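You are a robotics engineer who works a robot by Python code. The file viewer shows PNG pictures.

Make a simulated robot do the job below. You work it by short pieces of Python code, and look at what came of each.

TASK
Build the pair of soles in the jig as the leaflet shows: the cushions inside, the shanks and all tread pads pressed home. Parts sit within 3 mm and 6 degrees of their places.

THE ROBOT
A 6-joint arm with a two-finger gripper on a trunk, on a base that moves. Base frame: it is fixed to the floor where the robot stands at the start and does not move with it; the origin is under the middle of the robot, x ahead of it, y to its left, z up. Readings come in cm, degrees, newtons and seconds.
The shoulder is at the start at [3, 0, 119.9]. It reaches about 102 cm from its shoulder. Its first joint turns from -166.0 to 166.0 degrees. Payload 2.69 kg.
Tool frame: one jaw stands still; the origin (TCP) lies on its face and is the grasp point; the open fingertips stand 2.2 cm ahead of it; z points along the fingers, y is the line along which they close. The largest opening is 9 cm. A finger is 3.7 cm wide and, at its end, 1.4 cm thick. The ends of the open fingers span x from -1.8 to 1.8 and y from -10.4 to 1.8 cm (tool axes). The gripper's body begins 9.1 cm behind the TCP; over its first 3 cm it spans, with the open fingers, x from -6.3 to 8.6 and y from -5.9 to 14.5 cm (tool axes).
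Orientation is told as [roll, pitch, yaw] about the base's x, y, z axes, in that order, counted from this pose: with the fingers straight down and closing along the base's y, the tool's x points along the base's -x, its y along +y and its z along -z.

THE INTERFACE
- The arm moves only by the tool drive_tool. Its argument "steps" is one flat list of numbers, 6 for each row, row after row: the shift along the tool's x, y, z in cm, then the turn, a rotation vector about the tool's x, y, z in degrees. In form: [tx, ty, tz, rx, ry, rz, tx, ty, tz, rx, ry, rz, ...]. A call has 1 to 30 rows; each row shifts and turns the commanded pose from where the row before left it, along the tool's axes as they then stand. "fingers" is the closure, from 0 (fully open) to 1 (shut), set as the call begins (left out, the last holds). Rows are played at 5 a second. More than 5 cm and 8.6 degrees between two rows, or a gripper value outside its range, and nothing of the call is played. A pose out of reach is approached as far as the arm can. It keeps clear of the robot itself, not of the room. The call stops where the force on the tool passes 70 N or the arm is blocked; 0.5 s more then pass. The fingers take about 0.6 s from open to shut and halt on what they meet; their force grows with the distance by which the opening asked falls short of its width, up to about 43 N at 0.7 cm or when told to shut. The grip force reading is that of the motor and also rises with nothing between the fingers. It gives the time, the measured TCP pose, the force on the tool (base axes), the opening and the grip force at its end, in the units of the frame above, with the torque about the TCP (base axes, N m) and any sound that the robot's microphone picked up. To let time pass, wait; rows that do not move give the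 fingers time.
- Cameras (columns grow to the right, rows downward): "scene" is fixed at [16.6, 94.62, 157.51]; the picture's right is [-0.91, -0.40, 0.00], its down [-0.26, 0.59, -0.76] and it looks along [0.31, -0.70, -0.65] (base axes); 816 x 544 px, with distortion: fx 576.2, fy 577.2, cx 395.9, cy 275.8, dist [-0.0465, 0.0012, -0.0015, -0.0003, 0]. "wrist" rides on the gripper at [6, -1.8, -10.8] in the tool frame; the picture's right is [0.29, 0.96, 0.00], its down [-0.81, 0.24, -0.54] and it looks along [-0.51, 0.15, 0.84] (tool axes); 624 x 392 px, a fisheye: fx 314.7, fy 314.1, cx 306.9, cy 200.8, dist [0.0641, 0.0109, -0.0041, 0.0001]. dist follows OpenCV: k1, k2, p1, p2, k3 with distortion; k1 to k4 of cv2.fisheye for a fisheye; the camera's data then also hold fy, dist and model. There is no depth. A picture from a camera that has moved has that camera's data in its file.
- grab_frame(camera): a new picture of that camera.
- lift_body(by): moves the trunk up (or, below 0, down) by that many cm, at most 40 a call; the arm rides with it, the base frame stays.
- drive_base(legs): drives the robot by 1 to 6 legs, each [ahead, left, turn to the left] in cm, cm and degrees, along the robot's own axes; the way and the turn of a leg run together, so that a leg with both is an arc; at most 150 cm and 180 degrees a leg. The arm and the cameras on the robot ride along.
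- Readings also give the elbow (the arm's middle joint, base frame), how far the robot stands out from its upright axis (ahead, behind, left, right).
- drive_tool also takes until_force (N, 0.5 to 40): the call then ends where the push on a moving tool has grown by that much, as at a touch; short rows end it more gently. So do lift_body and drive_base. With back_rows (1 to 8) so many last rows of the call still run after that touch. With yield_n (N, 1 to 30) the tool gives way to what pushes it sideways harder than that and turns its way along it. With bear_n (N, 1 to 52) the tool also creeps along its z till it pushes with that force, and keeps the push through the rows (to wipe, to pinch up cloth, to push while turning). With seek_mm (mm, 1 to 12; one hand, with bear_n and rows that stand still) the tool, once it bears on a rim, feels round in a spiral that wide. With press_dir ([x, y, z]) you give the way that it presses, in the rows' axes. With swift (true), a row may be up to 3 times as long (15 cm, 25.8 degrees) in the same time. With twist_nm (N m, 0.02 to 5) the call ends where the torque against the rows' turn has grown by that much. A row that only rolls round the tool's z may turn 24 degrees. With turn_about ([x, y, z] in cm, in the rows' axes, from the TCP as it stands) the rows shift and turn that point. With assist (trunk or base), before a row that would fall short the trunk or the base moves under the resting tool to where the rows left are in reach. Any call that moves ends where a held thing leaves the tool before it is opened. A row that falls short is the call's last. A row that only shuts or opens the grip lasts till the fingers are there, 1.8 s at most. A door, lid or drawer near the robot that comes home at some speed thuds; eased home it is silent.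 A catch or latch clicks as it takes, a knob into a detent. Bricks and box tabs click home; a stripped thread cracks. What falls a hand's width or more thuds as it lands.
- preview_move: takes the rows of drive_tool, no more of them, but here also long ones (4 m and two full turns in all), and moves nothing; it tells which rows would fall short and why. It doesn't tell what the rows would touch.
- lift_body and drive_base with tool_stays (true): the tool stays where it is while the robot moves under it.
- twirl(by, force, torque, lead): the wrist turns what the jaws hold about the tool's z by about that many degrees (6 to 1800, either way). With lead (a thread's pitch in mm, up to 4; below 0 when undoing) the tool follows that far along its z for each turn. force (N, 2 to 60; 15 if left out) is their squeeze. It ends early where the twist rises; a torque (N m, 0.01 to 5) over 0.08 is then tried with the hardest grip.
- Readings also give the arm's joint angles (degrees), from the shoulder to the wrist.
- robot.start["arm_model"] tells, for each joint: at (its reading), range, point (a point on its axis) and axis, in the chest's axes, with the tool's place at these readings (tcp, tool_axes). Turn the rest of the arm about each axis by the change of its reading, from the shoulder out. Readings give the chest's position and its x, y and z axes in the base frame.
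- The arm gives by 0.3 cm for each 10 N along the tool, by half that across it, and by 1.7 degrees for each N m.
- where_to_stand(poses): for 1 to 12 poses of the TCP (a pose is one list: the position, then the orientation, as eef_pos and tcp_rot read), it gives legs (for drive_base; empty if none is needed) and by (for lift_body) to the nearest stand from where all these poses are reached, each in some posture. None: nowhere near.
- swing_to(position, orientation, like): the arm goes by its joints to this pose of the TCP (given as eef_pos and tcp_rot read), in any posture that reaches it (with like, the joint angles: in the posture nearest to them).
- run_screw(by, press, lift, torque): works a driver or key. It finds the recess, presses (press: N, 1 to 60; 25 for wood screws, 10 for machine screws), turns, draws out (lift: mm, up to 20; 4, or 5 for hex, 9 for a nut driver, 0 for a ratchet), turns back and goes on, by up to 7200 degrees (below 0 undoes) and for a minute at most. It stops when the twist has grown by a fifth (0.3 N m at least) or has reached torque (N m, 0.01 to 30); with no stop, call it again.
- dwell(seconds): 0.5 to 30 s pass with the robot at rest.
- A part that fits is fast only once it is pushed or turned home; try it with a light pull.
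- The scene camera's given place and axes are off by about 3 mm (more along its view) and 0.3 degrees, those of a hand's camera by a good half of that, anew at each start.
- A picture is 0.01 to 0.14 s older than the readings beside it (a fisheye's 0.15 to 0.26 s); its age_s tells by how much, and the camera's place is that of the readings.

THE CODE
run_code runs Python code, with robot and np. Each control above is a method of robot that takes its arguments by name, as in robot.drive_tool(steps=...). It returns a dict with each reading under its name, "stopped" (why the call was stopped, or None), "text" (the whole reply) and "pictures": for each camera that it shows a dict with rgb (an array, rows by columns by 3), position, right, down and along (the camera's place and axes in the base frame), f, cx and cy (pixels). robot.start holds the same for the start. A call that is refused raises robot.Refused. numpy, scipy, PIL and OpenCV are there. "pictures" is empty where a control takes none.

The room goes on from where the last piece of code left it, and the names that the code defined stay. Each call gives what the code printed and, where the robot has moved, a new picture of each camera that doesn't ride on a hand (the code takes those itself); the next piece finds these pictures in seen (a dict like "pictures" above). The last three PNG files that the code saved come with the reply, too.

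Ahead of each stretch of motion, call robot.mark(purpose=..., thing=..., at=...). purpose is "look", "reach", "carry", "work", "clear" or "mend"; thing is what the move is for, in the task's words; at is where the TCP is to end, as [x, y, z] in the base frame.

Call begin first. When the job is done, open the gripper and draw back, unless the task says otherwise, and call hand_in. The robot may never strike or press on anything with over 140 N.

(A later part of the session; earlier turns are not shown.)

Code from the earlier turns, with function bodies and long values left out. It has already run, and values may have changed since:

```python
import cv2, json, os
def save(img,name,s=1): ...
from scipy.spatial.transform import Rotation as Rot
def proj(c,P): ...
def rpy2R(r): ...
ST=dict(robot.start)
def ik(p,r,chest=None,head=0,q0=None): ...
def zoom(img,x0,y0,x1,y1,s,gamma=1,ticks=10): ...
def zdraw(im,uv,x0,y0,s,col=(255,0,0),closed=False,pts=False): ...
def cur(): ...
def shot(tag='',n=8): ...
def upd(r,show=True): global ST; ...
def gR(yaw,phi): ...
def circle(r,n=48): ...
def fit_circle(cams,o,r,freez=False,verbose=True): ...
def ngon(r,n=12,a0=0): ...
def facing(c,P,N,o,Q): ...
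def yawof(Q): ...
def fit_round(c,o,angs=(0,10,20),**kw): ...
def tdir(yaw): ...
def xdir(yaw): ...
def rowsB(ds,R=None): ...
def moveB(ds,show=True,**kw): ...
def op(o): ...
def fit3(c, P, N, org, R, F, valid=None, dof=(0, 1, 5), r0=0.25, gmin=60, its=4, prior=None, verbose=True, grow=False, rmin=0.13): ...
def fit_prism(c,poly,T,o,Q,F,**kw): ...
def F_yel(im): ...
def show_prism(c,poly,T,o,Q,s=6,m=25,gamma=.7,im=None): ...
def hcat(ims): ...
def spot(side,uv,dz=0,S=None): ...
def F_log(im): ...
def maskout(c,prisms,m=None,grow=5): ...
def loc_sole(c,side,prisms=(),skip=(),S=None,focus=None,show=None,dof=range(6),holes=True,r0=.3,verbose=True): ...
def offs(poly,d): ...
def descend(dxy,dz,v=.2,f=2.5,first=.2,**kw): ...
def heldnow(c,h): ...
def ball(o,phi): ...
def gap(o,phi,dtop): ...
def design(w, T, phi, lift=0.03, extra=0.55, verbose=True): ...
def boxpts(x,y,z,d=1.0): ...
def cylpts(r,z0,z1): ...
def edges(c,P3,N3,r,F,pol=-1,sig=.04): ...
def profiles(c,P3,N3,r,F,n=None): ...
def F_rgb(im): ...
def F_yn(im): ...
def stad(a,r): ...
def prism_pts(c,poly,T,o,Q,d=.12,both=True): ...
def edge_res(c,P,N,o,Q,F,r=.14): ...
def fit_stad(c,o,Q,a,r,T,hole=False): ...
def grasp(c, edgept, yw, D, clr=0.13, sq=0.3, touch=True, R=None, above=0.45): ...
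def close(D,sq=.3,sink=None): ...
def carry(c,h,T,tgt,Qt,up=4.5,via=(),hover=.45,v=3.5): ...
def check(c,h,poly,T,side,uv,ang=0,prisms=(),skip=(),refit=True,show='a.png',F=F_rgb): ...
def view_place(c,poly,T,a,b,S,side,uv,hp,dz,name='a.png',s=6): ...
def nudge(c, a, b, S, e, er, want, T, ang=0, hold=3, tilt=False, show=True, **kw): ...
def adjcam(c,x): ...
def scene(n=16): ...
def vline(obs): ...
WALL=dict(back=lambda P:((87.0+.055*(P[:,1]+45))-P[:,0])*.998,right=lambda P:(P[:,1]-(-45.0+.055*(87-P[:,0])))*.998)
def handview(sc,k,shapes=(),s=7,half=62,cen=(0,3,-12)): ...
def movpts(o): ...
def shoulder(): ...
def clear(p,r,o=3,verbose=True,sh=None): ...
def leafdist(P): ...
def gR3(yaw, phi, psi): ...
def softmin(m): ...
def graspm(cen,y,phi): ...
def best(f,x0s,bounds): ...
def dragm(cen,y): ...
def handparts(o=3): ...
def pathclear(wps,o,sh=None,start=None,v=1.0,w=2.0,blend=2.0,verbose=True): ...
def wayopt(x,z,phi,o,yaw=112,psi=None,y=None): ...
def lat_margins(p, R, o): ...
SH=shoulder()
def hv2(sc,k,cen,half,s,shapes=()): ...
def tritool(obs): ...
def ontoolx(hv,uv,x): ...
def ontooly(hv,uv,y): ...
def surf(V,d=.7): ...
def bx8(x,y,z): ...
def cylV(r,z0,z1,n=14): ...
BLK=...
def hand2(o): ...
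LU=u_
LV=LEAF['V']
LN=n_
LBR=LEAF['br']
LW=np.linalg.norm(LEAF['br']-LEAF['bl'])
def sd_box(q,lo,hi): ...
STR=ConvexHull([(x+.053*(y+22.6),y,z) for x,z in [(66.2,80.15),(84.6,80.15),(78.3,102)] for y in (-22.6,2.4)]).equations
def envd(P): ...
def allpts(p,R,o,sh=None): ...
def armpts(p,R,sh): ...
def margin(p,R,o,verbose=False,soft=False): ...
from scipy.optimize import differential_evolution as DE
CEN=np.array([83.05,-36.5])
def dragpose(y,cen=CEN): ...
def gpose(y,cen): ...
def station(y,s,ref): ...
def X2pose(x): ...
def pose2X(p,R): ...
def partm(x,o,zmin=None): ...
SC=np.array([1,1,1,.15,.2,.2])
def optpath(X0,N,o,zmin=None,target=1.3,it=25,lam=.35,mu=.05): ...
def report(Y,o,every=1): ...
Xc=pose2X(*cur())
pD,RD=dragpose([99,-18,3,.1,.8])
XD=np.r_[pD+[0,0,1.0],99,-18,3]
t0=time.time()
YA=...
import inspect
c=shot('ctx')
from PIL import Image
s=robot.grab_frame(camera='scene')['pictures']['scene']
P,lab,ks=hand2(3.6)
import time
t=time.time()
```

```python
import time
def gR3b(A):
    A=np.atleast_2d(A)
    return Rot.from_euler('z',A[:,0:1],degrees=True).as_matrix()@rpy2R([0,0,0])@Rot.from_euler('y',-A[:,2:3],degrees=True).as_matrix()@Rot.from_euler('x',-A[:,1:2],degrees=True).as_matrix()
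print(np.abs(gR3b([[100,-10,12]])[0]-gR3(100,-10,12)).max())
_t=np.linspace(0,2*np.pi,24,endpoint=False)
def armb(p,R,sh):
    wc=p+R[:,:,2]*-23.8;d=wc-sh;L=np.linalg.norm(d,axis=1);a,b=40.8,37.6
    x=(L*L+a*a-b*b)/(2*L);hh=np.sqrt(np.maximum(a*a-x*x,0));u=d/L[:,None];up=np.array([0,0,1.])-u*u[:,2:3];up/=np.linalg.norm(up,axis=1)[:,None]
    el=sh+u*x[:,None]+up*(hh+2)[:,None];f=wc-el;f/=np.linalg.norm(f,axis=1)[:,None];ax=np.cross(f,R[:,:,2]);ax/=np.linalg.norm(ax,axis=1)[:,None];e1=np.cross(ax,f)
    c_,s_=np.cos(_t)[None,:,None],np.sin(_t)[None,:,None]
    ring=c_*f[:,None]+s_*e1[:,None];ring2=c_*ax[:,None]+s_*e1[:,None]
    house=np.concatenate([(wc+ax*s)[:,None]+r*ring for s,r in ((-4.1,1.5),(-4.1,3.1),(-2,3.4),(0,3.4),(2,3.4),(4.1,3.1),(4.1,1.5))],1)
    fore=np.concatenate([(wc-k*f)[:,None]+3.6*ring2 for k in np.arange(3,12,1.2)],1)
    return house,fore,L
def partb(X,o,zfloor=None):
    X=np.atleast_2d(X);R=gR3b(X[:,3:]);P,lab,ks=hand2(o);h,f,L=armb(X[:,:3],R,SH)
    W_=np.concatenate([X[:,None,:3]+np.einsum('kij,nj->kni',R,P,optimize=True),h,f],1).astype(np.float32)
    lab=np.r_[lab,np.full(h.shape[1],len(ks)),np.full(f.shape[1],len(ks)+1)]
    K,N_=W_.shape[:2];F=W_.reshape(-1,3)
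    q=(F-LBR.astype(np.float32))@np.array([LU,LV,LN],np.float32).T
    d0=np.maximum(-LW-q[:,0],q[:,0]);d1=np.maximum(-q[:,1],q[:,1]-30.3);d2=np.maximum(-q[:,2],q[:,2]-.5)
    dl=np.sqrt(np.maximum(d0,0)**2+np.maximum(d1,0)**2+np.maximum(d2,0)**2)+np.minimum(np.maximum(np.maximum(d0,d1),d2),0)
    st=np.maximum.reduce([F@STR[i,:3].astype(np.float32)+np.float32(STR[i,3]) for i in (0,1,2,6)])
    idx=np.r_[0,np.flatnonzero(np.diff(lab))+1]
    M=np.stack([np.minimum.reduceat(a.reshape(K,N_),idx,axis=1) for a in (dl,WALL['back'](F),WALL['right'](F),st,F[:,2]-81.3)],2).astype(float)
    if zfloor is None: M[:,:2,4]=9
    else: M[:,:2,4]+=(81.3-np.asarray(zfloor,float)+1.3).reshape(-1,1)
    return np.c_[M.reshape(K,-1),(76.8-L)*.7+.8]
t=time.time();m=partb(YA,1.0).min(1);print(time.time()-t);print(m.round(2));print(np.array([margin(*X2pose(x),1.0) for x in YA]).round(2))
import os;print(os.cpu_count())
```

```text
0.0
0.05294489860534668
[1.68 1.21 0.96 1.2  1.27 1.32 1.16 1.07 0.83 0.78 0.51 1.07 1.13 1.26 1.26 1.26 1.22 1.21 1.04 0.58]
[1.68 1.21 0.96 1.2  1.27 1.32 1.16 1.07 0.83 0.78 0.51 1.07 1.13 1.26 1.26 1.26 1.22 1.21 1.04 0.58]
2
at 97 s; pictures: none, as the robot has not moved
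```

```python
from scipy.interpolate import BSpline
def basis(n,K):
    k=3;t=np.r_[[0]*k,np.linspace(0,1,n-k+1),[1]*k];return BSpline.design_matrix(np.linspace(0,1-1e-9,K),t,k).toarray()
def splineopt(X0,o,n=10,K=70,zf=None,target=1.25,it=20,lam=.05,mu=.02,pw=2,C0=None,verbose=False,tmax=50):
    t0=time.time();X0=np.array(X0,float);B=basis(n,K)
    if C0 is None:
        s=np.r_[0,np.cumsum(np.linalg.norm(np.diff(X0,axis=0)*SC,axis=1))];Xs=np.stack([np.interp(np.linspace(0,s[-1],K),s,X0[:,k]) for k in range(6)],1)
        C=np.linalg.lstsq(B,Xs,rcond=None)[0];C[0]=X0[0];C[-1]=X0[-1]
    else: C=C0.copy()
    zfl=None if zf is None else np.interp(np.linspace(0,1,K),[0,.1,.9,1],[zf[0],zf[1],zf[1],zf[2]])
    D2=np.diff(np.eye(K),2,axis=0)@B*(K/n)**1.5;D1=np.diff(np.eye(K),axis=0)@B*(K/n)**.5
    Rg=np.kron(np.vstack([lam*D2,mu*D1]),np.diag(SC))
    def cost(C):
        M=partb(B@C,o,zfl);return (np.maximum(target-M,0)**(2*pw)).sum()*n/K+((Rg@C.ravel())**2).sum(),M
    c,M=cost(C);damp=.02
    for k in range(it):
        X=B@C;act=M<target;ks=np.flatnonzero(act.any(1))
        G=np.stack([(partb(X[ks]+np.eye(6)[j]*.05/SC[j],o,None if zfl is None else zfl[ks])-M[ks])/(.05/SC[j]) for j in range(6)],2)
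        a,b=np.nonzero(act[ks]);v=target-M[ks][a,b];w=np.sqrt(n/K)
        J=(-pw*v**(pw-1)*w)[:,None]*(B[ks][a][:,:,None]*G[a,b][:,None,:]).reshape(len(a),-1);r=v**pw*w
        J=np.vstack([J,Rg])[:,6:-6];r=np.r_[r,Rg@C.ravel()];Sd=np.diag(np.tile(SC,n-2)**2)
        for tr in range(7):
            d=np.linalg.solve(J.T@J+damp*Sd,-J.T@r);C2=C.copy();C2[1:-1]+=d.reshape(-1,6);c2,M2=cost(C2)
            if c2<c: C,c,M=C2,c2,M2;damp/=3;break
            damp*=5
        else: break
        if verbose: print(k,round(c,3),M.min().round(2))
        if time.time()-t0>tmax: break
    Xd=basis(n,200)@C;md=partb(Xd,o).min(1)
    print('cost',round(c,3),'min',md.min().round(2),'at',Xd[md.argmin()].round(1),'interior min',md[10:-15].min().round(2),'time',round(time.time()-t0))
    return C
Xs=pose2X(*cur());print(Xs.round(2))
for y in ([99,-18,3,.15,.85],[106,-31,-16,.1,.6],[102,-24,-6,.1,.7],[100,-20,2,0,.8]):
    p,R=dragpose(y);print(y,p.round(2),end=' ');margin(p,R,1.0,True)
XDn=pose2X(*dragpose([106,-31,-16,.1,.6]));XDn[2]+=1.0
Cn=splineopt([Xs,[68,-39,85,108,-8,-22],[73,-40.7,84.5,108,-5,-25],[78,-40.5,84.5,108,-15,-24],XDn],1.0,zf=(81.6,81.9,81.6),tmax=40)
print((basis(10,14)@Cn).round(1))
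```

```text
[ 62.76 -32.77  86.02  98.04 -18.06   0.25]
[99, -18, 3, 0.15, 0.85] [ 82.45 -34.31  82.99] leaflet 1.3 (house), back 0.8 (mov), right 0.6 (cam), strut 8.0 (block), table 5.3 (block) reach 69.8
[106, -31, -16, 0.1, 0.6] [ 82.5  -37.12  83.1 ] leaflet 1.1 (wrist), back 1.4 (mov), right 0.6 (cam), strut 7.5 (house), table 1.2 (block) reach 63.5
[102, -24, -6, 0.1, 0.7] [ 82.71 -37.27  83.  ] leaflet 2.4 (wrist), back 1.1 (mov), right -0.9 (cam), strut 9.3 (house), table 3.6 (block) reach 67.6
[100, -20, 2, 0, 0.8] [ 82.2  -34.35  82.94] leaflet 1.2 (wrist), back 1.3 (mov), right 0.7 (cam), strut 8.0 (box), table 4.7 (block) reach 68.8
cost 0.269 min 0.63 at [ 82.5 -37.1  84.1 106.  -31.  -16. ] interior min 0.76 time 5
[[ 62.8 -32.8  86.   98.  -18.1   0.3]
 [ 64.7 -34.4  86.7  95.4 -13.5  -4.9]
 [ 66.7 -36.   87.4  93.2  -9.3  -9.8]
 [ 68.6 -37.5  88.   91.9  -5.9 -14.4]
 [ 70.6 -38.8  88.5  92.   -3.7 -18.4]
 [ 72.6 -39.8  88.8  94.2  -3.3 -21.7]
 [ 74.5 -40.5  88.9  98.5  -5.6 -24.3]
 [ 76.5 -40.8  88.7 103.1 -10.4 -26.4]
 [ 78.4 -41.   88.1 103.7 -16.1 -28.2]
 [ 80.  -41.1  87.3 100.7 -21.8 -29.7]
 [ 80.8 -40.9  86.4  98.2 -27.4 -30.2]
 [ 81.2 -40.2  85.7  98.  -31.6 -28.6]
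 [ 81.7 -38.8  84.9 100.6 -32.6 -23.8]
 [ 82.5 -37.1  84.1 106.  -31.  -16. ]]
at 97 s; pictures: none, as the robot has not moved
```

```python
XDp=pose2X(*dragpose([100,-20,2,0,.8]));XDp[2]+=1.0
RES={}
for nm,mid in dict(
 p1=[[67,-33,85,105,0,15],[73,-33,84.5,108,8,18],[78,-33,84.5,108,0,12]],
 p2=[[68,-32,85,110,-15,20],[75,-32,84.5,110,-15,20],[79,-33,84.5,108,-15,12]],
 p3=[[65,-34,85,80,0,10],[70,-34,84.5,90,15,15],[74,-33,84.5,110,15,15],[79,-33,84.5,108,0,12]],
 n1=[[68,-39,85,108,-8,-22],[73,-40.7,84.5,108,-5,-25],[78,-39,84.5,108,-5,-15],[80,-35,84.5,106,-10,3]],
 n2=[[66,-39,85,95,5,-22],[70,-41,84.5,100,10,-30],[75,-39,84.5,108,5,-15],[79,-34,84.5,108,0,8]],
 z1=[[66,-35,88,90,0,0],[70,-35,88,95,10,0],[74,-35,87,108,10,3],[79,-33.5,85,108,0,10]]).items():
    print(nm,end=' ');RES[nm]=splineopt([Xs]+mid+[XDp],1.0,n=12,K=80,zf=(81.6,81.9,81.6),tmax=14,it=30)
for nm in RES: print(nm);print((basis(12,11)@RES[nm]).round(1))
```

```text
p1 cost 0.466 min 0.66 at [ 82.2 -34.3  83.9 100.  -20.    2. ] interior min 0.67 time 11
p2 cost 0.598 min 0.34 at [ 76.  -38.2  89.5 112.1  10.2  -5.5] interior min 0.34 time 9
p3 cost 0.523 min 0.65 at [ 76.5 -40.   93.  115.5  19.4  -8.9] interior min 0.65 time 10
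n1 cost 0.305 min 0.66 at [ 82.2 -34.3  83.9 100.  -20.    2. ] interior min 0.75 time 5
n2 cost 0.312 min 0.66 at [ 82.2 -34.3  83.9 100.  -20.    2. ] interior min 0.76 time 3
z1 cost 0.389 min 0.66 at [ 82.2 -34.3  83.9 100.  -20.    2. ] interior min 0.74 time 8
p1
[[ 62.8 -32.8  86.   98.  -18.1   0.3]
 [ 66.6 -35.8  89.7  94.6  -1.4  -8.4]
 [ 70.1 -38.4  92.9  96.6  12.2 -14.8]
 [ 73.  -40.   95.  109.   18.4 -15.9]
 [ 75.4 -40.8  94.9 116.6  20.8 -13.4]
 [ 76.8 -38.9  91.4 113.6  17.3  -5.3]
 [ 77.8 -35.5  87.3 110.5   8.8   5. ]
 [ 78.8 -33.6  85.1 110.5   0.8  10. ]
 [ 80.  -32.9  84.2 109.4  -6.4   9.5]
 [ 81.1 -33.2  84.  106.7 -13.    6.2]
 [ 82.2 -34.3  83.9 100.  -20.    2. ]]
p2
[[ 62.8 -32.8  86.   98.  -18.1   0.3]
 [ 63.5 -34.8  88.6 100.7 -15.9 -10.1]
 [ 64.5 -36.7  91.1 103.3 -13.5 -19.5]
 [ 65.8 -38.4  93.  106.  -10.4 -26.6]
 [ 67.7 -39.6  94.1 108.4  -6.2 -29.5]
 [ 70.7 -40.5  93.6 111.4   0.9 -25.1]
 [ 75.  -39.   90.5 112.5   9.  -10. ]
 [ 78.  -35.3  86.6 109.8   8.4   6.1]
 [ 79.  -32.9  84.6 106.4  -1.9  10.9]
 [ 80.7 -32.9  84.  104.  -10.    8.8]
 [ 82.2 -34.3  83.9 100.  -20.    2. ]]
p3
[[ 62.8 -32.8  86.   98.  -18.1   0.3]
 [ 67.5 -36.5  90.4  93.3   2.5  -9.6]
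 [ 71.6 -39.1  93.8 101.8  16.2 -15.4]
 [ 74.9 -40.8  94.9 114.4  21.3 -14.3]
 [ 76.7 -39.3  92.  114.3  18.1  -6.7]
 [ 77.6 -36.   87.8 110.8  10.    3.7]
 [ 78.5 -33.6  85.3 110.4   2.3  10.4]
 [ 79.5 -32.7  84.4 109.5  -3.6  11.4]
 [ 80.4 -32.5  84.1 109.1  -9.1   9.7]
 [ 81.4 -33.1  84.  106.6 -14.2   6.2]
 [ 82.2 -34.3  83.9 100.  -20.    2. ]]
n1
[[ 62.8 -32.8  86.   98.  -18.1   0.3]
 [ 65.1 -34.7  86.9  93.7 -14.1  -6. ]
 [ 67.6 -36.6  87.7  90.4 -10.5 -12. ]
 [ 70.3 -38.4  88.5  89.3  -7.7 -17.7]
 [ 73.1 -39.9  89.   92.5  -6.8 -22.3]
 [ 76.1 -40.8  88.9 100.2 -10.6 -26.1]
 [ 79.1 -41.   87.9 103.4 -16.9 -28.4]
 [ 81.5 -39.5  86.2 103.1 -23.2 -23.7]
 [ 82.5 -36.1  84.6 108.3 -27.1 -11.8]
 [ 82.7 -34.4  83.9 109.5 -24.1  -3.2]
 [ 82.2 -34.3  83.9 100.  -20.    2. ]]
n2
[[ 62.8 -32.8  86.   98.  -18.1   0.3]
 [ 66.2 -35.4  87.5  93.8 -10.6  -8. ]
 [ 69.6 -37.9  88.7  91.7  -4.9 -15.5]
 [ 73.  -39.8  89.6  94.5  -2.9 -21.3]
 [ 76.2 -40.7  89.8 102.6  -7.3 -25.3]
 [ 79.3 -41.1  88.8 104.5 -14.6 -27.9]
 [ 81.7 -39.6  86.8 103.  -23.  -24.2]
 [ 82.7 -36.5  84.9 107.2 -28.8 -13.9]
 [ 82.8 -34.4  83.9 111.2 -27.5  -5.3]
 [ 82.6 -33.8  83.8 109.6 -23.9  -0.7]
 [ 82.2 -34.3  83.9 100.  -20.    2. ]]
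z1
[[ 62.8 -32.8  86.   98.  -18.1   0.3]
 [ 67.1 -35.9  87.8  93.3  -7.2  -9. ]
 [ 71.3 -38.6  89.3  93.1   0.3 -16.9]
 [ 75.  -40.1  90.4 103.4  -1.2 -21.9]
 [ 78.5 -41.1  90.3 107.5  -7.  -25.8]
 [ 81.4 -39.8  88.7 106.1 -14.9 -22.4]
 [ 82.7 -36.6  86.3 108.5 -22.2 -11.6]
 [ 82.8 -34.1  84.5 112.1 -24.9  -2.7]
 [ 82.7 -33.3  83.9 112.7 -24.5   1. ]
 [ 82.5 -33.4  83.8 109.4 -22.4   2. ]
 [ 82.2 -34.3  83.9 100.  -20.    2. ]]
at 97 s; pictures: none, as the robot has not moved
```

```python
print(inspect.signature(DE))
from scipy.optimize import differential_evolution
def gX(y,cen):
    p,R=gpose(y,cen);return np.r_[p,y[:3]]
def softm(M,k=8): return -np.log(np.exp(-k*M).sum(1))/k
def bestg(cen,bounds,o=3.8,seed=0,pen=None):
    f=lambda Y: -softm(partb(np.array([gX(y,cen) for y in Y.T]),o))+(0 if pen is None else pen(Y))
    r=differential_evolution(f,bounds,vectorized=True,updating='deferred',popsize=8,maxiter=25,seed=seed,polish=False);X=gX(r.x,cen)
    print(r.x.round(1),X.round(2),end=' ');margin(*X2pose(X),o,True);return X
for b in ([(-50,30),(4,16),(-25,25),(-1,1)],[(130,230),(4,16),(-25,25),(-1,1)],[(30,140),(3,16),(-25,25),(-1,1)]):
    XB=bestg(CEN,b)
XB=bestg(CEN,[(-50,30),(4,16),(-25,25),(-1,1)],seed=1)
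XB0=np.array([58,-35,90,-90,10,0.]);print(margin(*X2pose(XB0),3.8,True))
XBe=XB+[0,0,1.0,0,0,0]
for nm,mid in dict(b1=[[66,-37,86,-90,10,0],[73,-37,85,-70,15,0],[78,-36,85,-40,15,10]],b2=[[66,-39,86,-90,20,15],[73,-39,85,-70,25,20],[79,-37,85,-40,20,20]],b3=[[66,-34,86,-100,10,-15],[73,-35,85,-70,15,-10],[79,-35,85,-35,10,5]]).items():
    print(nm,end=' ');RES[nm]=splineopt([XB0]+mid+[XBe],3.8,n=12,K=80,zf=(81.6,81.9,80.8),tmax=14,it=30);print((basis(12,11)@RES[nm]).round(1))
```

```text
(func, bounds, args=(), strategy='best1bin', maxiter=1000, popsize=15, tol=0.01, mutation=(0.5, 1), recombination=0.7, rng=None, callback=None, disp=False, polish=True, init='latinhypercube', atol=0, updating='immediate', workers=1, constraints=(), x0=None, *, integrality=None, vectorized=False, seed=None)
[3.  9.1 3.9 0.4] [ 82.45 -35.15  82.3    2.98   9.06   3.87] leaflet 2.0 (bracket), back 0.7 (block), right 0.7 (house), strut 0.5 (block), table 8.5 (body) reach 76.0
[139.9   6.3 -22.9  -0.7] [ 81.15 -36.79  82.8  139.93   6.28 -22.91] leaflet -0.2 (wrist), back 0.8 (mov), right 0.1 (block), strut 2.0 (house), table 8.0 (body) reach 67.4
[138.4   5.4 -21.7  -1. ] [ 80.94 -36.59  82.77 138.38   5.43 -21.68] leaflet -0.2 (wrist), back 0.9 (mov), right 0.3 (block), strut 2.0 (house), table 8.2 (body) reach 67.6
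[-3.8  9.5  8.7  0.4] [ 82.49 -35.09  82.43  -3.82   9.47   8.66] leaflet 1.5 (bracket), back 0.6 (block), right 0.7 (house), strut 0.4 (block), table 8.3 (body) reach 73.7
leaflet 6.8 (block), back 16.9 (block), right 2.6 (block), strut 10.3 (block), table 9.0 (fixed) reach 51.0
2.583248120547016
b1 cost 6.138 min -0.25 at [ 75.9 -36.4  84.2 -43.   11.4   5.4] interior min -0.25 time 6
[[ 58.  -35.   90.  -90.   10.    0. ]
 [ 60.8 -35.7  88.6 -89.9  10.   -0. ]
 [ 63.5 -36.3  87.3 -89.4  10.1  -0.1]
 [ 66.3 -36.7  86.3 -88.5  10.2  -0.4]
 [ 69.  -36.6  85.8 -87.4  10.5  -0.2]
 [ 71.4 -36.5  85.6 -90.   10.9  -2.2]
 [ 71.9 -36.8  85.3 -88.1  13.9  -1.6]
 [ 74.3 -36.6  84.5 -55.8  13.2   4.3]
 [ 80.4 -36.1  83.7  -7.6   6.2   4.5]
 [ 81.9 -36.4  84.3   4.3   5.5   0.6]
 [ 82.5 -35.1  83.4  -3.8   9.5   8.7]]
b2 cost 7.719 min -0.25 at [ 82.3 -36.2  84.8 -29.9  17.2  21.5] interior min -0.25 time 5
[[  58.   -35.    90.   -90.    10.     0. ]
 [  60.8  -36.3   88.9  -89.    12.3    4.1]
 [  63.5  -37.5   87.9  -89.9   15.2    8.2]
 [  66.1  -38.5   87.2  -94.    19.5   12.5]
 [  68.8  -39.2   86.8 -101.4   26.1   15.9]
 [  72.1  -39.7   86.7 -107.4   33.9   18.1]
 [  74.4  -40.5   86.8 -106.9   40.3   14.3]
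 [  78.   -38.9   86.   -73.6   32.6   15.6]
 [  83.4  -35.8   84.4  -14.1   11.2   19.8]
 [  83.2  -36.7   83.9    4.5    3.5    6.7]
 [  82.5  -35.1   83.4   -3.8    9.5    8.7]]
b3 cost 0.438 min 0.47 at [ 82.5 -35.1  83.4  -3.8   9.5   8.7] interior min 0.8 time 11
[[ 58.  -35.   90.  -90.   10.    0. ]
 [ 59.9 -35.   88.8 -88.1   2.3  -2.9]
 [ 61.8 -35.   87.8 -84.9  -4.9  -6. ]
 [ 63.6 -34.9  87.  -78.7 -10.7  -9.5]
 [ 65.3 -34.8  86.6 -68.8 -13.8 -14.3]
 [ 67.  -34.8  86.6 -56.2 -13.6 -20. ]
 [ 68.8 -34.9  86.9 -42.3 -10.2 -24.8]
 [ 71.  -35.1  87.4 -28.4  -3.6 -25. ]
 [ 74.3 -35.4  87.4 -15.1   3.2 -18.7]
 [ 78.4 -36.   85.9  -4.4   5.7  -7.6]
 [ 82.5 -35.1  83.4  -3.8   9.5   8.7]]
at 97 s; pictures: none, as the robot has not moved
```

```python
from scipy.optimize import minimize
def refg(y0,cen,o=3.6,bounds=None,wphi=.002,wpsi=.0004):
    f=lambda y: -softm(partb(gX(y,cen),o),12)[0]+wphi*(y[1]-10.5)**2+wpsi*y[2]**2
    r=minimize(f,y0,method='Powell',bounds=bounds,options=dict(maxfev=500,xtol=.02,ftol=1e-3));r=minimize(f,r.x,method='Nelder-Mead',bounds=bounds,options=dict(maxfev=400))
    X=gX(r.x,cen);print(r.x.round(1),X.round(2),end=' ');margin(*X2pose(X),o,True);return X
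for y0 in ([-4,9.5,9,.4],[3,9,4,.4],[-12,10,15,.8],[8,9,0,1.0]):
    XB=refg(y0,CEN,bounds=[(-40,30),(6,16),(-25,25),(-1,1.0)])
SH0=SH.copy()
for dsh in ([2,0,0],[0,6,0],[2,10,0],[2,-4,0],[2,0,8]):
    SH=SH0+dsh;print(dsh,end=' ');refg([0,9.5,6,.8],CEN,bounds=[(-40,30),(6,16),(-25,25),(-1,1.0)])
SH=SH0
```

```text
[-4.2  9.8  6.5  1. ] [ 81.99 -35.06  82.38  -4.19   9.78   6.51] leaflet 1.6 (bracket), back 0.6 (block), right 0.6 (house), strut 0.5 (block), table 8.3 (body) reach 74.1
[3.3 9.3 3.5 0.4] [ 82.47 -35.16  82.3    3.26   9.27   3.51] leaflet 2.1 (bracket), back 0.6 (block), right 0.6 (house), strut 0.5 (block), table 8.5 (body) reach 76.2
[-4.3  9.8  6.7  1. ] [ 81.99 -35.06  82.38  -4.29   9.76   6.67] leaflet 1.6 (bracket), back 0.6 (block), right 0.6 (house), strut 0.5 (block), table 8.3 (body) reach 74.0
[2.3 9.4 1.9 1. ] [ 81.95 -35.17  82.25   2.3    9.39   1.92] leaflet 2.2 (bracket), back 0.6 (block), right 0.6 (house), strut 0.5 (block), table 8.5 (body) reach 76.2
[2, 0, 0] [-4.3  9.8  6.7  1. ] [ 82.   -35.06  82.38  -4.3    9.79   6.7 ] leaflet 1.6 (bracket), back 0.6 (block), right 0.6 (house), strut 0.5 (block), table 8.3 (body) reach 72.2
[0, 6, 0] [-4.3  9.8  6.6  1. ] [ 81.99 -35.06  82.38  -4.29   9.78   6.65] leaflet 1.6 (bracket), back 0.6 (block), right 0.6 (house), strut 0.5 (block), table 8.3 (body) reach 76.7
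[2, 10, 0] [-4.3  9.8  6.8  1. ] [ 82.01 -35.06  82.38  -4.32   9.75   6.82] leaflet 1.6 (bracket), back 0.6 (block), right 0.6 (house), strut 0.5 (block), table 8.3 (body) reach 76.9
[2, -4, 0] [-1.2  9.5  4.4  1. ] [ 81.97 -35.11  82.32  -1.24   9.5    4.44] leaflet 1.9 (bracket), back 0.6 (block), right 0.6 (house), strut 0.5 (block), table 8.4 (body) reach 71.7
[2, 0, 8] [-1.7  9.5  5.   1. ] [ 81.98 -35.1   82.34  -1.73   9.53   5.01] leaflet 1.8 (bracket), back 0.6 (block), right 0.5 (house), strut 0.5 (block), table 8.4 (body) reach 73.2
at 97 s; pictures: none, as the robot has not moved
```

```python
XG=gX([-4.2,9.8,6.5,.8],CEN);XGe=XG+[0,-.0,1.3,0,0,0];print(XG.round(2));margin(*X2pose(XG),3.8,True);margin(*X2pose(XGe),3.8,True)
mid=[[61,-33.5,88,40,-10,-5],[63,-34.5,88,-20,-10,-15],[66,-34.8,87,-45,-13,-22],[68.8,-34.9,86.9,-42.3,-10.2,-24.8],[71,-35.1,87.4,-28.4,-3.6,-25],[74.3,-35.4,87.4,-15.1,3.2,-18.7],[78.4,-36,85.9,-4.4,5.7,-7.6]]
CB=splineopt([Xs]+mid+[XGe],3.8,n=14,K=100,zf=(82.5,82.5,80.8),tmax=45,it=40,target=1.5)
YB=basis(14,25)@CB
for x in YB: print(x.round(1),end=' ');margin(*X2pose(x),3.8,True)
```

```text
[ 82.19 -35.08  82.38  -4.2    9.8    6.5 ]
leaflet 1.8 (bracket), back 0.4 (block), right 0.6 (house), strut 0.5 (block), table 8.3 (body) reach 74.3
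leaflet 1.2 (bracket), back 0.4 (block), right 0.6 (house), strut 0.7 (block), table 9.0 (fixed) reach 74.3
cost 14.017 min -0.25 at [ 64.1 -35.   86.8 -18.9   2.   -7.8] interior min -0.25 time 8
[ 62.8 -32.8  86.   98.  -18.1   0.3] leaflet 0.0 (mov), back 18.6 (mov), right 1.7 (cam), strut 7.3 (mov), table 8.3 (block) reach 51.0
[ 60.8 -33.1  87.4  88.2 -19.4  -0.5] leaflet 2.3 (mov), back 20.8 (mov), right 1.8 (cam), strut 8.6 (mov), table 9.0 (fixed) reach 48.4
[ 60.1 -33.3  88.1  77.7 -18.1  -1.7] leaflet 3.4 (mov), back 21.2 (mov), right 2.2 (cam), strut 8.9 (fixed), table 9.0 (fixed) reach 47.9
[ 60.2 -33.5  88.4  67.1 -14.9  -3. ] leaflet 4.1 (mov), back 21.0 (mov), right 2.6 (cam), strut 8.9 (fixed), table 9.0 (fixed) reach 49.2
[ 60.8 -33.6  88.4  56.9 -10.5  -4.4] leaflet 4.7 (mov), back 20.5 (mov), right 2.9 (cam), strut 8.7 (fixed), table 9.0 (fixed) reach 51.9
[ 61.6 -33.7  88.3  47.5  -5.1  -5.7] leaflet 5.0 (mov), back 19.6 (mov), right 2.9 (cam), strut 8.4 (fixed), table 9.0 (fixed) reach 55.4
[ 62.3 -33.7  88.1  39.7   0.8  -6.4] leaflet 4.6 (fixed), back 18.5 (body), right 2.5 (cam), strut 7.6 (box), table 9.0 (fixed) reach 58.7
[ 62.8 -33.7  87.9  34.4   6.6  -5.9] leaflet 4.1 (fixed), back 16.9 (house), right 1.8 (cam), strut 7.7 (box), table 9.0 (fixed) reach 61.2
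[ 63.  -33.6  87.8  30.   11.1  -4.8] leaflet 3.8 (fixed), back 16.0 (house), right 1.2 (cam), strut 8.3 (fixed), table 9.0 (fixed) reach 62.6
[ 63.  -33.7  87.7  21.9  12.   -5.1] leaflet 3.8 (fixed), back 16.0 (house), right 1.3 (house), strut 8.6 (fixed), table 9.0 (fixed) reach 62.8
[ 63.1 -34.1  87.5   6.2   8.4  -7.1] leaflet 3.5 (fixed), back 16.4 (house), right 1.6 (house), strut 5.9 (block), table 9.0 (fixed) reach 62.4
[ 64.2 -35.1  86.8 -19.7   1.8  -7.8] leaflet -0.2 (block), back 12.0 (block), right 1.2 (mov), strut 1.2 (block), table 9.0 (fixed) reach 62.7
[ 66.4 -36.5  85.5 -53.4  -5.9  -5.4] leaflet -0.2 (bracket), back 5.0 (block), right 1.4 (mov), strut 4.1 (block), table 9.0 (fixed) reach 64.9
[ 68.2 -37.5  84.4 -78.  -11.7  -3.4] leaflet 3.7 (cam), back 1.6 (block), right 1.4 (house), strut 6.8 (cam), table 8.4 (block) reach 68.5
[ 68.4 -37.2  84.4 -78.3 -13.5  -5.6] leaflet 3.2 (cam), back 1.0 (block), right 1.1 (house), strut 6.9 (cam), table 7.8 (block) reach 69.6
[ 67.9 -36.2  85.1 -63.5 -12.6 -11.3] leaflet 2.3 (bracket), back 1.7 (block), right 1.4 (house), strut 6.2 (block), table 8.7 (block) reach 69.7
[ 68.1 -35.5  86.1 -49.2 -11.1 -18.4] leaflet 1.0 (bracket), back 2.0 (block), right 1.4 (house), strut 3.3 (block), table 9.0 (fixed) reach 71.5
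[ 69.3 -35.1  86.9 -39.   -8.6 -24.3] leaflet 1.3 (bracket), back 1.4 (block), right 1.2 (body), strut 2.1 (block), table 9.0 (fixed) reach 74.1
[ 71.  -34.7  87.4 -29.4  -3.6 -26. ] leaflet 1.3 (fixed), back 1.0 (block), right 1.2 (house), strut 1.3 (block), table 9.0 (fixed) reach 75.7
[ 72.9 -34.2  87.4 -19.6   2.9 -23. ] leaflet 1.1 (bracket), back 0.9 (block), right 1.3 (house), strut 0.8 (block), table 9.0 (fixed) reach 76.1
[ 75.2 -34.4  86.9 -11.4   6.9 -17.2] leaflet 1.0 (bracket), back 0.9 (block), right 1.2 (house), strut 0.9 (block), table 9.0 (fixed) reach 76.4
[ 77.7 -35.2  86.1  -5.7   7.1 -10.2] leaflet 1.1 (bracket), back 0.8 (block), right 1.2 (house), strut 0.9 (block), table 9.0 (fixed) reach 76.5
[ 79.5 -36.1  85.1  -2.9   5.6  -4. ] leaflet 1.1 (bracket), back 0.9 (block), right 1.1 (mov), strut 0.7 (block), table 9.0 (fixed) reach 75.9
[ 80.5 -36.4  84.3  -2.8   5.2   0.8] leaflet 1.1 (bracket), back 0.9 (block), right 0.9 (mov), strut 0.7 (block), table 9.0 (fixed) reach 74.9
[ 82.2 -35.1  83.7  -4.2   9.8   6.5] leaflet 1.2 (bracket), back 0.4 (block), right 0.6 (house), strut 0.7 (block), table 9.0 (fixed) reach 74.3
at 97 s; pictures: none, as the robot has not moved
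```

```python
XG=gX([-4.2,9.8,6.7,1.0],CEN);XGe=XG+[0,-.0,1.3,0,0,0]
b3=basis(12,11)@RES['b3']
mid=[[59.5,-33.5,88,60,-12,-2],[57,-34.5,88,0,-10,-3],[58,-35,88,-55,-10,-6],[62,-35,87.3,-76,-11,-8]]+[list(x) for x in b3[4:10]]
X0=np.array([Xs]+mid+[XGe]);print(np.array([partb(X0[i]+(X0[i+1]-X0[i])*np.linspace(0,1,8)[:,None],3.8).min() for i in range(len(X0)-1)]).round(2))
CB=splineopt(X0,3.8,n=14,K=120,zf=(82.5,82.5,80.8),tmax=45,it=40,target=1.4,lam=.03,mu=.015)
YB=basis(14,25)@CB
for x in YB: print(x.round(1),end=' ');margin(*X2pose(x),3.8,True)
```

```text
[ 0.05  2.46 -0.22 -0.25 -0.1   1.11  1.13  1.13  0.82  0.79  0.56]
cost 1.327 min 0.05 at [ 62.8 -32.8  86.   98.  -18.1   0.3] interior min 0.82 time 7
[ 62.8 -32.8  86.   98.  -18.1   0.3] leaflet 0.0 (mov), back 18.6 (mov), right 1.7 (cam), strut 7.3 (mov), table 8.3 (block) reach 51.0
[ 59.7 -33.5  87.6  84.2 -19.2  -0.2] leaflet 3.4 (mov), back 21.8 (mov), right 1.5 (cam), strut 9.1 (fixed), table 9.0 (fixed) reach 47.5
[ 57.7 -33.9  88.5  69.7 -18.2  -1. ] leaflet 6.1 (mov), back 23.5 (mov), right 1.7 (cam), strut 9.9 (fixed), table 9.0 (fixed) reach 46.0
[ 56.6 -34.2  89.   54.4 -16.   -2. ] leaflet 8.2 (mov), back 24.8 (mov), right 2.5 (cam), strut 10.5 (fixed), table 9.0 (fixed) reach 46.3
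[ 56.  -34.4  89.2  38.1 -12.9  -3.2] leaflet 10.0 (mov), back 26.0 (mov), right 3.0 (mov), strut 11.0 (fixed), table 9.0 (fixed) reach 47.9
[ 55.7 -34.5  89.3  20.9  -9.6  -4.2] leaflet 10.6 (fixed), back 27.2 (box), right 2.4 (mov), strut 11.1 (fixed), table 9.0 (fixed) reach 50.3
[ 55.8 -34.7  89.2   3.   -6.5  -5.1] leaflet 10.4 (fixed), back 25.8 (house), right 2.3 (mov), strut 10.8 (fixed), table 9.0 (fixed) reach 52.6
[ 56.  -34.8  89.1 -15.2  -3.9  -5.7] leaflet 7.6 (block), back 21.3 (block), right 1.8 (mov), strut 8.3 (block), table 9.0 (fixed) reach 54.4
[ 56.5 -35.   88.9 -33.4  -2.3  -6. ] leaflet 4.4 (block), back 17.4 (block), right 1.4 (mov), strut 5.1 (block), table 9.0 (fixed) reach 55.5
[ 57.1 -35.2  88.8 -50.9  -2.   -5.9] leaflet 2.3 (block), back 14.8 (block), right 1.8 (mov), strut 5.1 (block), table 9.0 (fixed) reach 56.2
[ 58.  -35.4  88.6 -66.6  -3.3  -5.7] leaflet 1.7 (block), back 13.3 (block), right 1.4 (house), strut 6.2 (block), table 9.0 (fixed) reach 57.1
[ 59.1 -35.5  88.3 -77.7  -6.   -5.7] leaflet 1.6 (block), back 11.9 (block), right 1.3 (house), strut 8.8 (block), table 9.0 (fixed) reach 58.7
[ 60.4 -35.5  88.  -82.4  -9.9  -6.2] leaflet 1.3 (block), back 9.8 (block), right 1.3 (house), strut 9.9 (block), table 9.0 (fixed) reach 61.2
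[ 61.9 -35.4  87.7 -81.4 -13.8  -7.8] leaflet 1.5 (block), back 7.4 (block), right 1.3 (house), strut 9.6 (block), table 9.0 (fixed) reach 64.0
[ 63.5 -35.3  87.4 -76.2 -16.6 -10.9] leaflet 1.9 (bracket), back 5.1 (block), right 1.3 (house), strut 8.3 (block), table 9.0 (fixed) reach 66.8
[ 65.1 -35.3  87.2 -68.1 -17.9 -14.9] leaflet 1.6 (bracket), back 3.2 (block), right 1.4 (house), strut 6.4 (block), table 9.0 (block) reach 69.3
[ 66.4 -35.4  87.1 -58.5 -17.6 -19.1] leaflet 1.3 (bracket), back 2.1 (block), right 1.5 (house), strut 4.5 (block), table 8.6 (block) reach 71.4
[ 67.6 -35.5  87.1 -48.6 -15.5 -22.8] leaflet 1.2 (bracket), back 1.6 (block), right 1.5 (body), strut 2.9 (block), table 8.8 (block) reach 73.1
[ 68.9 -35.4  87.4 -39.6 -11.6 -25.6] leaflet 1.3 (bracket), back 1.4 (block), right 1.3 (mov), strut 1.9 (block), table 9.0 (fixed) reach 74.5
[ 70.2 -35.   87.8 -31.8  -6.4 -26.9] leaflet 1.3 (bracket), back 1.2 (block), right 1.2 (body), strut 1.5 (block), table 9.0 (fixed) reach 75.6
[ 71.5 -34.5  88.  -25.1  -0.8 -26.3] leaflet 1.2 (fixed), back 1.0 (block), right 1.1 (house), strut 0.8 (block), table 9.0 (fixed) reach 76.2
[ 72.9 -34.   87.7 -18.8   4.1 -23.7] leaflet 1.0 (bracket), back 0.9 (block), right 1.1 (house), strut 0.9 (block), table 9.0 (fixed) reach 76.3
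[ 74.6 -34.   87.  -12.5   7.  -19.2] leaflet 1.0 (bracket), back 0.9 (block), right 1.2 (house), strut 0.9 (block), table 9.0 (fixed) reach 76.4
[ 77.3 -34.7  86.   -6.6   7.8 -11.1] leaflet 1.1 (bracket), back 0.8 (block), right 1.3 (house), strut 0.9 (block), table 9.0 (fixed) reach 76.3
[ 82.  -35.1  83.7  -4.2   9.8   6.7] leaflet 0.9 (bracket), back 0.6 (block), right 0.6 (house), strut 0.6 (block), table 9.0 (fixed) reach 74.1
at 97 s; pictures: none, as the robot has not moved
```

```python
def rowsX(Y,start=None):
    poses=[cur() if start is None else start]+[X2pose(x) for x in Y]
    return np.array([np.r_[A.T@(b-a),np.degrees(Rot.from_matrix(A.T@B).as_rotvec())] for (a,A),(b,B) in zip(poses[:-1],poses[1:])])
YB=basis(14,29)@CB
r=robot.preview_move(steps=[float(x) for x in rowsX(list(YB[1:])+[XG]).ravel()]);print(r['text'])
for x in list(YB[::2])+[XG]:
    try: print(x.round(1),np.round(ik(*X2pose(x))[0] if isinstance(ik(*X2pose(x)),tuple) else ik(*X2pose(x)),0))
    except Exception as e: print(e);break
```

```text
every row is in reach
[ 62.8 -32.8  86.   98.  -18.1   0.3] [  30.   32.    0.  110.   26.   26. -151.]
[ 58.2 -33.8  88.3  73.9 -18.7  -0.7] [  30.   24.    0.  119.   12.   18. -115.]
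[ 56.2 -34.3  89.1  47.6 -14.7  -2.5] [ 27.  23.   0. 118. -14.  26. -63.]
[ 55.7 -34.5  89.3  18.4  -9.1  -4.3] [ 26.  27.   0. 111. -15.  40. -34.]
[ 56.  -34.8  89.1 -12.6  -4.2  -5.6] [ 28.  31.   0. 104.  -7.  50. -11.]
[ 56.8 -35.1  88.8 -43.5  -1.9  -6. ] [ 30.  33.   0. 101.  -1.  53.  14.]
[ 58.3 -35.4  88.5 -70.3  -3.9  -5.7] [30. 35.  0. 97.  1. 55. 39.]
[ 60.4 -35.5  88.  -82.4  -9.9  -6.2] [28. 40.  0. 89. -1. 63. 54.]
[ 63.1 -35.3  87.5 -78.1 -15.9  -9.8] [26. 47.  0. 77. -2. 74. 51.]
[ 65.7 -35.3  87.1 -64.1 -18.  -16.7] [25. 55.  0. 64. -4. 85. 38.]
[ 67.8 -35.5  87.2 -47.2 -15.  -23.3] [24. 61.  0. 53. -5. 93. 21.]
[ 70.  -35.1  87.8 -32.9  -7.2 -26.8] [23. 65.  0. 43. -3. 99.  8.]
[ 72.3 -34.1  87.8 -21.5   2.1 -25. ] [ 23.  67.   0.  38.   1. 100.  -2.]
[ 75.3 -34.2  86.8 -10.7   7.3 -17.4] [ 23.  68.   0.  37.   3.  94. -12.]
[ 82.  -35.1  83.7  -4.2   9.8   6.7] [ 24.  63.   0.  50.  13.  65. -26.]
[ 82.  -35.1  82.4  -4.2   9.8   6.7] [ 24.  64.   0.  50.  13.  63. -26.]
at 97 s; pictures: scene
```

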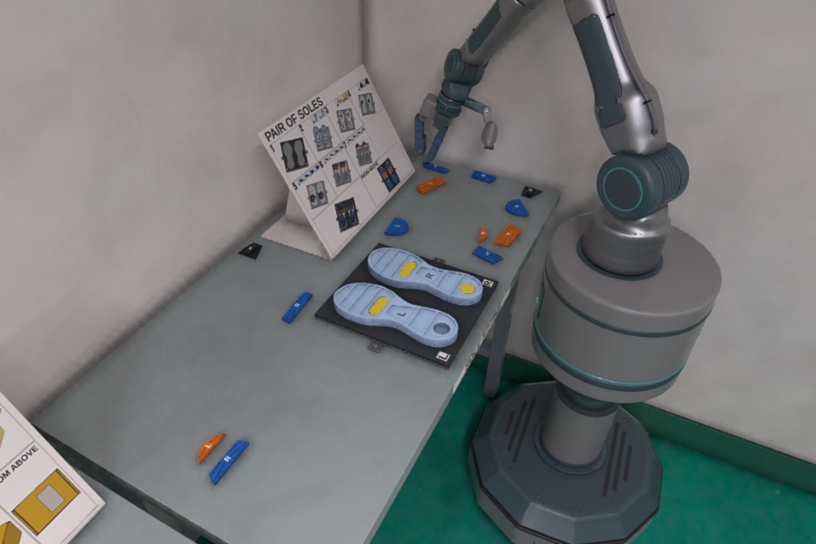

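```python
def spl(C,s):
    n=len(C);t=np.r_[[0]*3,np.linspace(0,1,n-2),[1]*3];return BSpline(t,C,3)(np.clip(s,0,1))
def sampleS(C,s0,s1,v,w,e=1.5):
    s=np.linspace(s0,s1,400);X=spl(C,s);R=gR3b(X[:,3:])
    d=np.maximum(np.linalg.norm(np.diff(X[:,:3],axis=0),axis=1)/v,np.degrees(Rot.from_matrix(np.transpose(R[:-1],(0,2,1))@R[1:]).magnitude())/w)
    cs=np.r_[0,np.cumsum(d)];T=cs[-1]+e;N=int(np.ceil(T));t=np.arange(1,N+1)*T/N;a=min(e,T/2);vm=cs[-1]/(T-a)
    u=np.where(t<a,.5*vm*t*t/a,np.where(t>T-a,cs[-1]-.5*vm*(T-t)**2/a,vm*(t-a/2)))
    return spl(C,np.interp(u,cs,s))
def runX(Y,hold=0,fingers=None,**kw):
    rows=rowsX(Y)
    if hold: rows=np.vstack([rows,np.zeros((hold,6))])
    for i in range(0,len(rows),30):
        a=dict(steps=[float(x) for x in rows[i:i+30].ravel()],**kw)
        if fingers is not None: a['fingers']=float(fingers)
        r=upd(robot.drive_tool(**a))
        if r['stopped']: break
    return r
def drawhand(c,p,R,o,box=None,s=4):
    P,lab,ks,L=allpts(p,R,o);uv=proj(c,P);return uv
Y1=sampleS(CB,0,.43,3,7.5);print(len(Y1),Y1[-1].round(1),partb(Y1,1.0).min(1).round(1))
robot.mark(purpose='reach',thing='round cushion',at=[float(v) for v in XG[:3]])
r=runX(Y1,hold=3)
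cN=shot('gap1');sN=scene(2)
Image.fromarray(cN['rgb']).resize((1248,784),Image.LANCZOS).save('w.png')
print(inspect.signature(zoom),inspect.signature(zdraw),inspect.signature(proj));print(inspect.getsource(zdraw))
print(pose2X(*cur()).round(2),ST['chest position'])
```

```text
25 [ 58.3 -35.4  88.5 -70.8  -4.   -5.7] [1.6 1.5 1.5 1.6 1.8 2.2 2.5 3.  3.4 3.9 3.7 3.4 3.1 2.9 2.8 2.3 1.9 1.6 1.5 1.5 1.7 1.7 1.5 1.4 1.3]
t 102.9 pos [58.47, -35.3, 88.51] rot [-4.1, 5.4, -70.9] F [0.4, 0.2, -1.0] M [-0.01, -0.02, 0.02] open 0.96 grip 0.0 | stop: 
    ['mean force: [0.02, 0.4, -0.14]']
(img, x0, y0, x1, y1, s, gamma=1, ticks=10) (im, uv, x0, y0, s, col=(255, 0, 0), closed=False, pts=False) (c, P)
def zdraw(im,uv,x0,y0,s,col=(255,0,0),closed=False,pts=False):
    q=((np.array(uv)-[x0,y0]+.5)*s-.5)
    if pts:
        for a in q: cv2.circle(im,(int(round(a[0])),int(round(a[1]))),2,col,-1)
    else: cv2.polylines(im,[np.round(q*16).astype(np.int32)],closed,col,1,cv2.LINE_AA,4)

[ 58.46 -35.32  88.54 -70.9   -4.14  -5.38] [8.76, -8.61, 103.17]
at 103 s; pictures: scene, w.png
```

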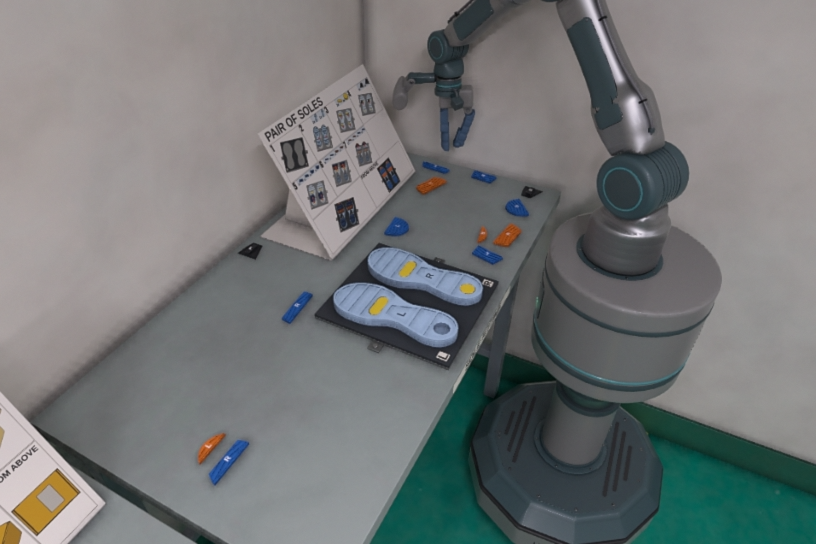

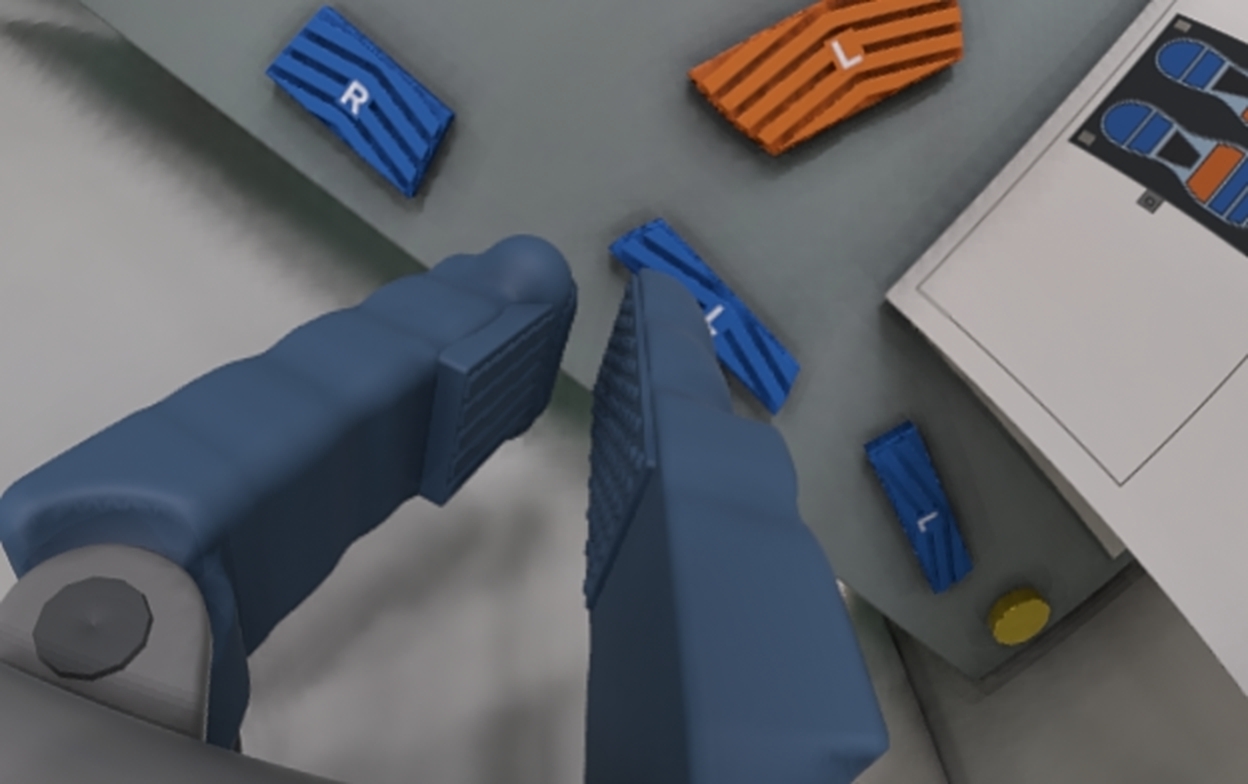

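```python
def seg(a,b,n=40): return np.array(a,float)+np.linspace(0,1,n)[:,None]*(np.array(b,float)-np.array(a,float))
def roomdraw(c,box,s,gamma=.8):
    im=zoom(c['rgb'],*box,s,gamma)
    def dl(P,col):
        z=(P-c['position'])@np.array(c['along']);P=P[z>.5]
        if len(P)>1: zdraw(im,proj(c,P),box[0],box[1],s,col)
    dl(seg(LBR+.5*LN,LBR+30.3*LV+.5*LN),(255,0,0));dl(seg(LBR+.5*LN,LBR-LW*LU+.5*LN),(255,0,0));dl(seg(LBR+30.3*LV,LBR+30.3*LV-LW*LU),(255,0,0))
    dl(seg((87,-45,80.15),(87,-45,110)),(0,255,255));dl(seg((87,-45,80.15),(88.65,-15,80.15)),(0,255,255));dl(seg((87,-45,80.15),(47,-42.8,80.15)),(0,255,255))
    t=np.linspace(0,2*np.pi,40);dl(np.c_[CEN[0]+1.5*np.cos(t),CEN[1]+1.5*np.sin(t),np.full(40,80.95)],(255,0,255))
    # strut side triangle
    y=-22.6;A=np.array([STR[2,[0,2]],STR[6,[0,2]]]);top=np.linalg.solve(A,-np.array([STR[2,1]*y+STR[2,3],STR[6,1]*y+STR[6,3]]))
    xb=-(STR[6,1]*y+STR[6,2]*80.4+STR[6,3])/STR[6,0];dl(seg((top[0],y,top[1]),(xb,y,80.4)),(0,255,0))
    return im,top
im,top=roomdraw(cN,(380,100,624,392),4);save(im,'w.png');print(top)
def handover(sc,box,s,o):
    im=zoom(sc['rgb'],*box,s);P,lab,ks,L=allpts(*cur(),o)
    for i,k in enumerate(ks):
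        uv=proj(sc,P[lab==i]).astype(np.float32);h=cv2.convexHull(uv)[:,0];zdraw(im,h,box[0],box[1],s,(255,0,0) if k in('block','bracket') else (0,255,0),True)
    return im
save(handover(sN,(370,10,500,170),6,1.0),'s.png')
```

```text
[ 78.3 102. ]
at 103 s; pictures: w.png, s.png
```

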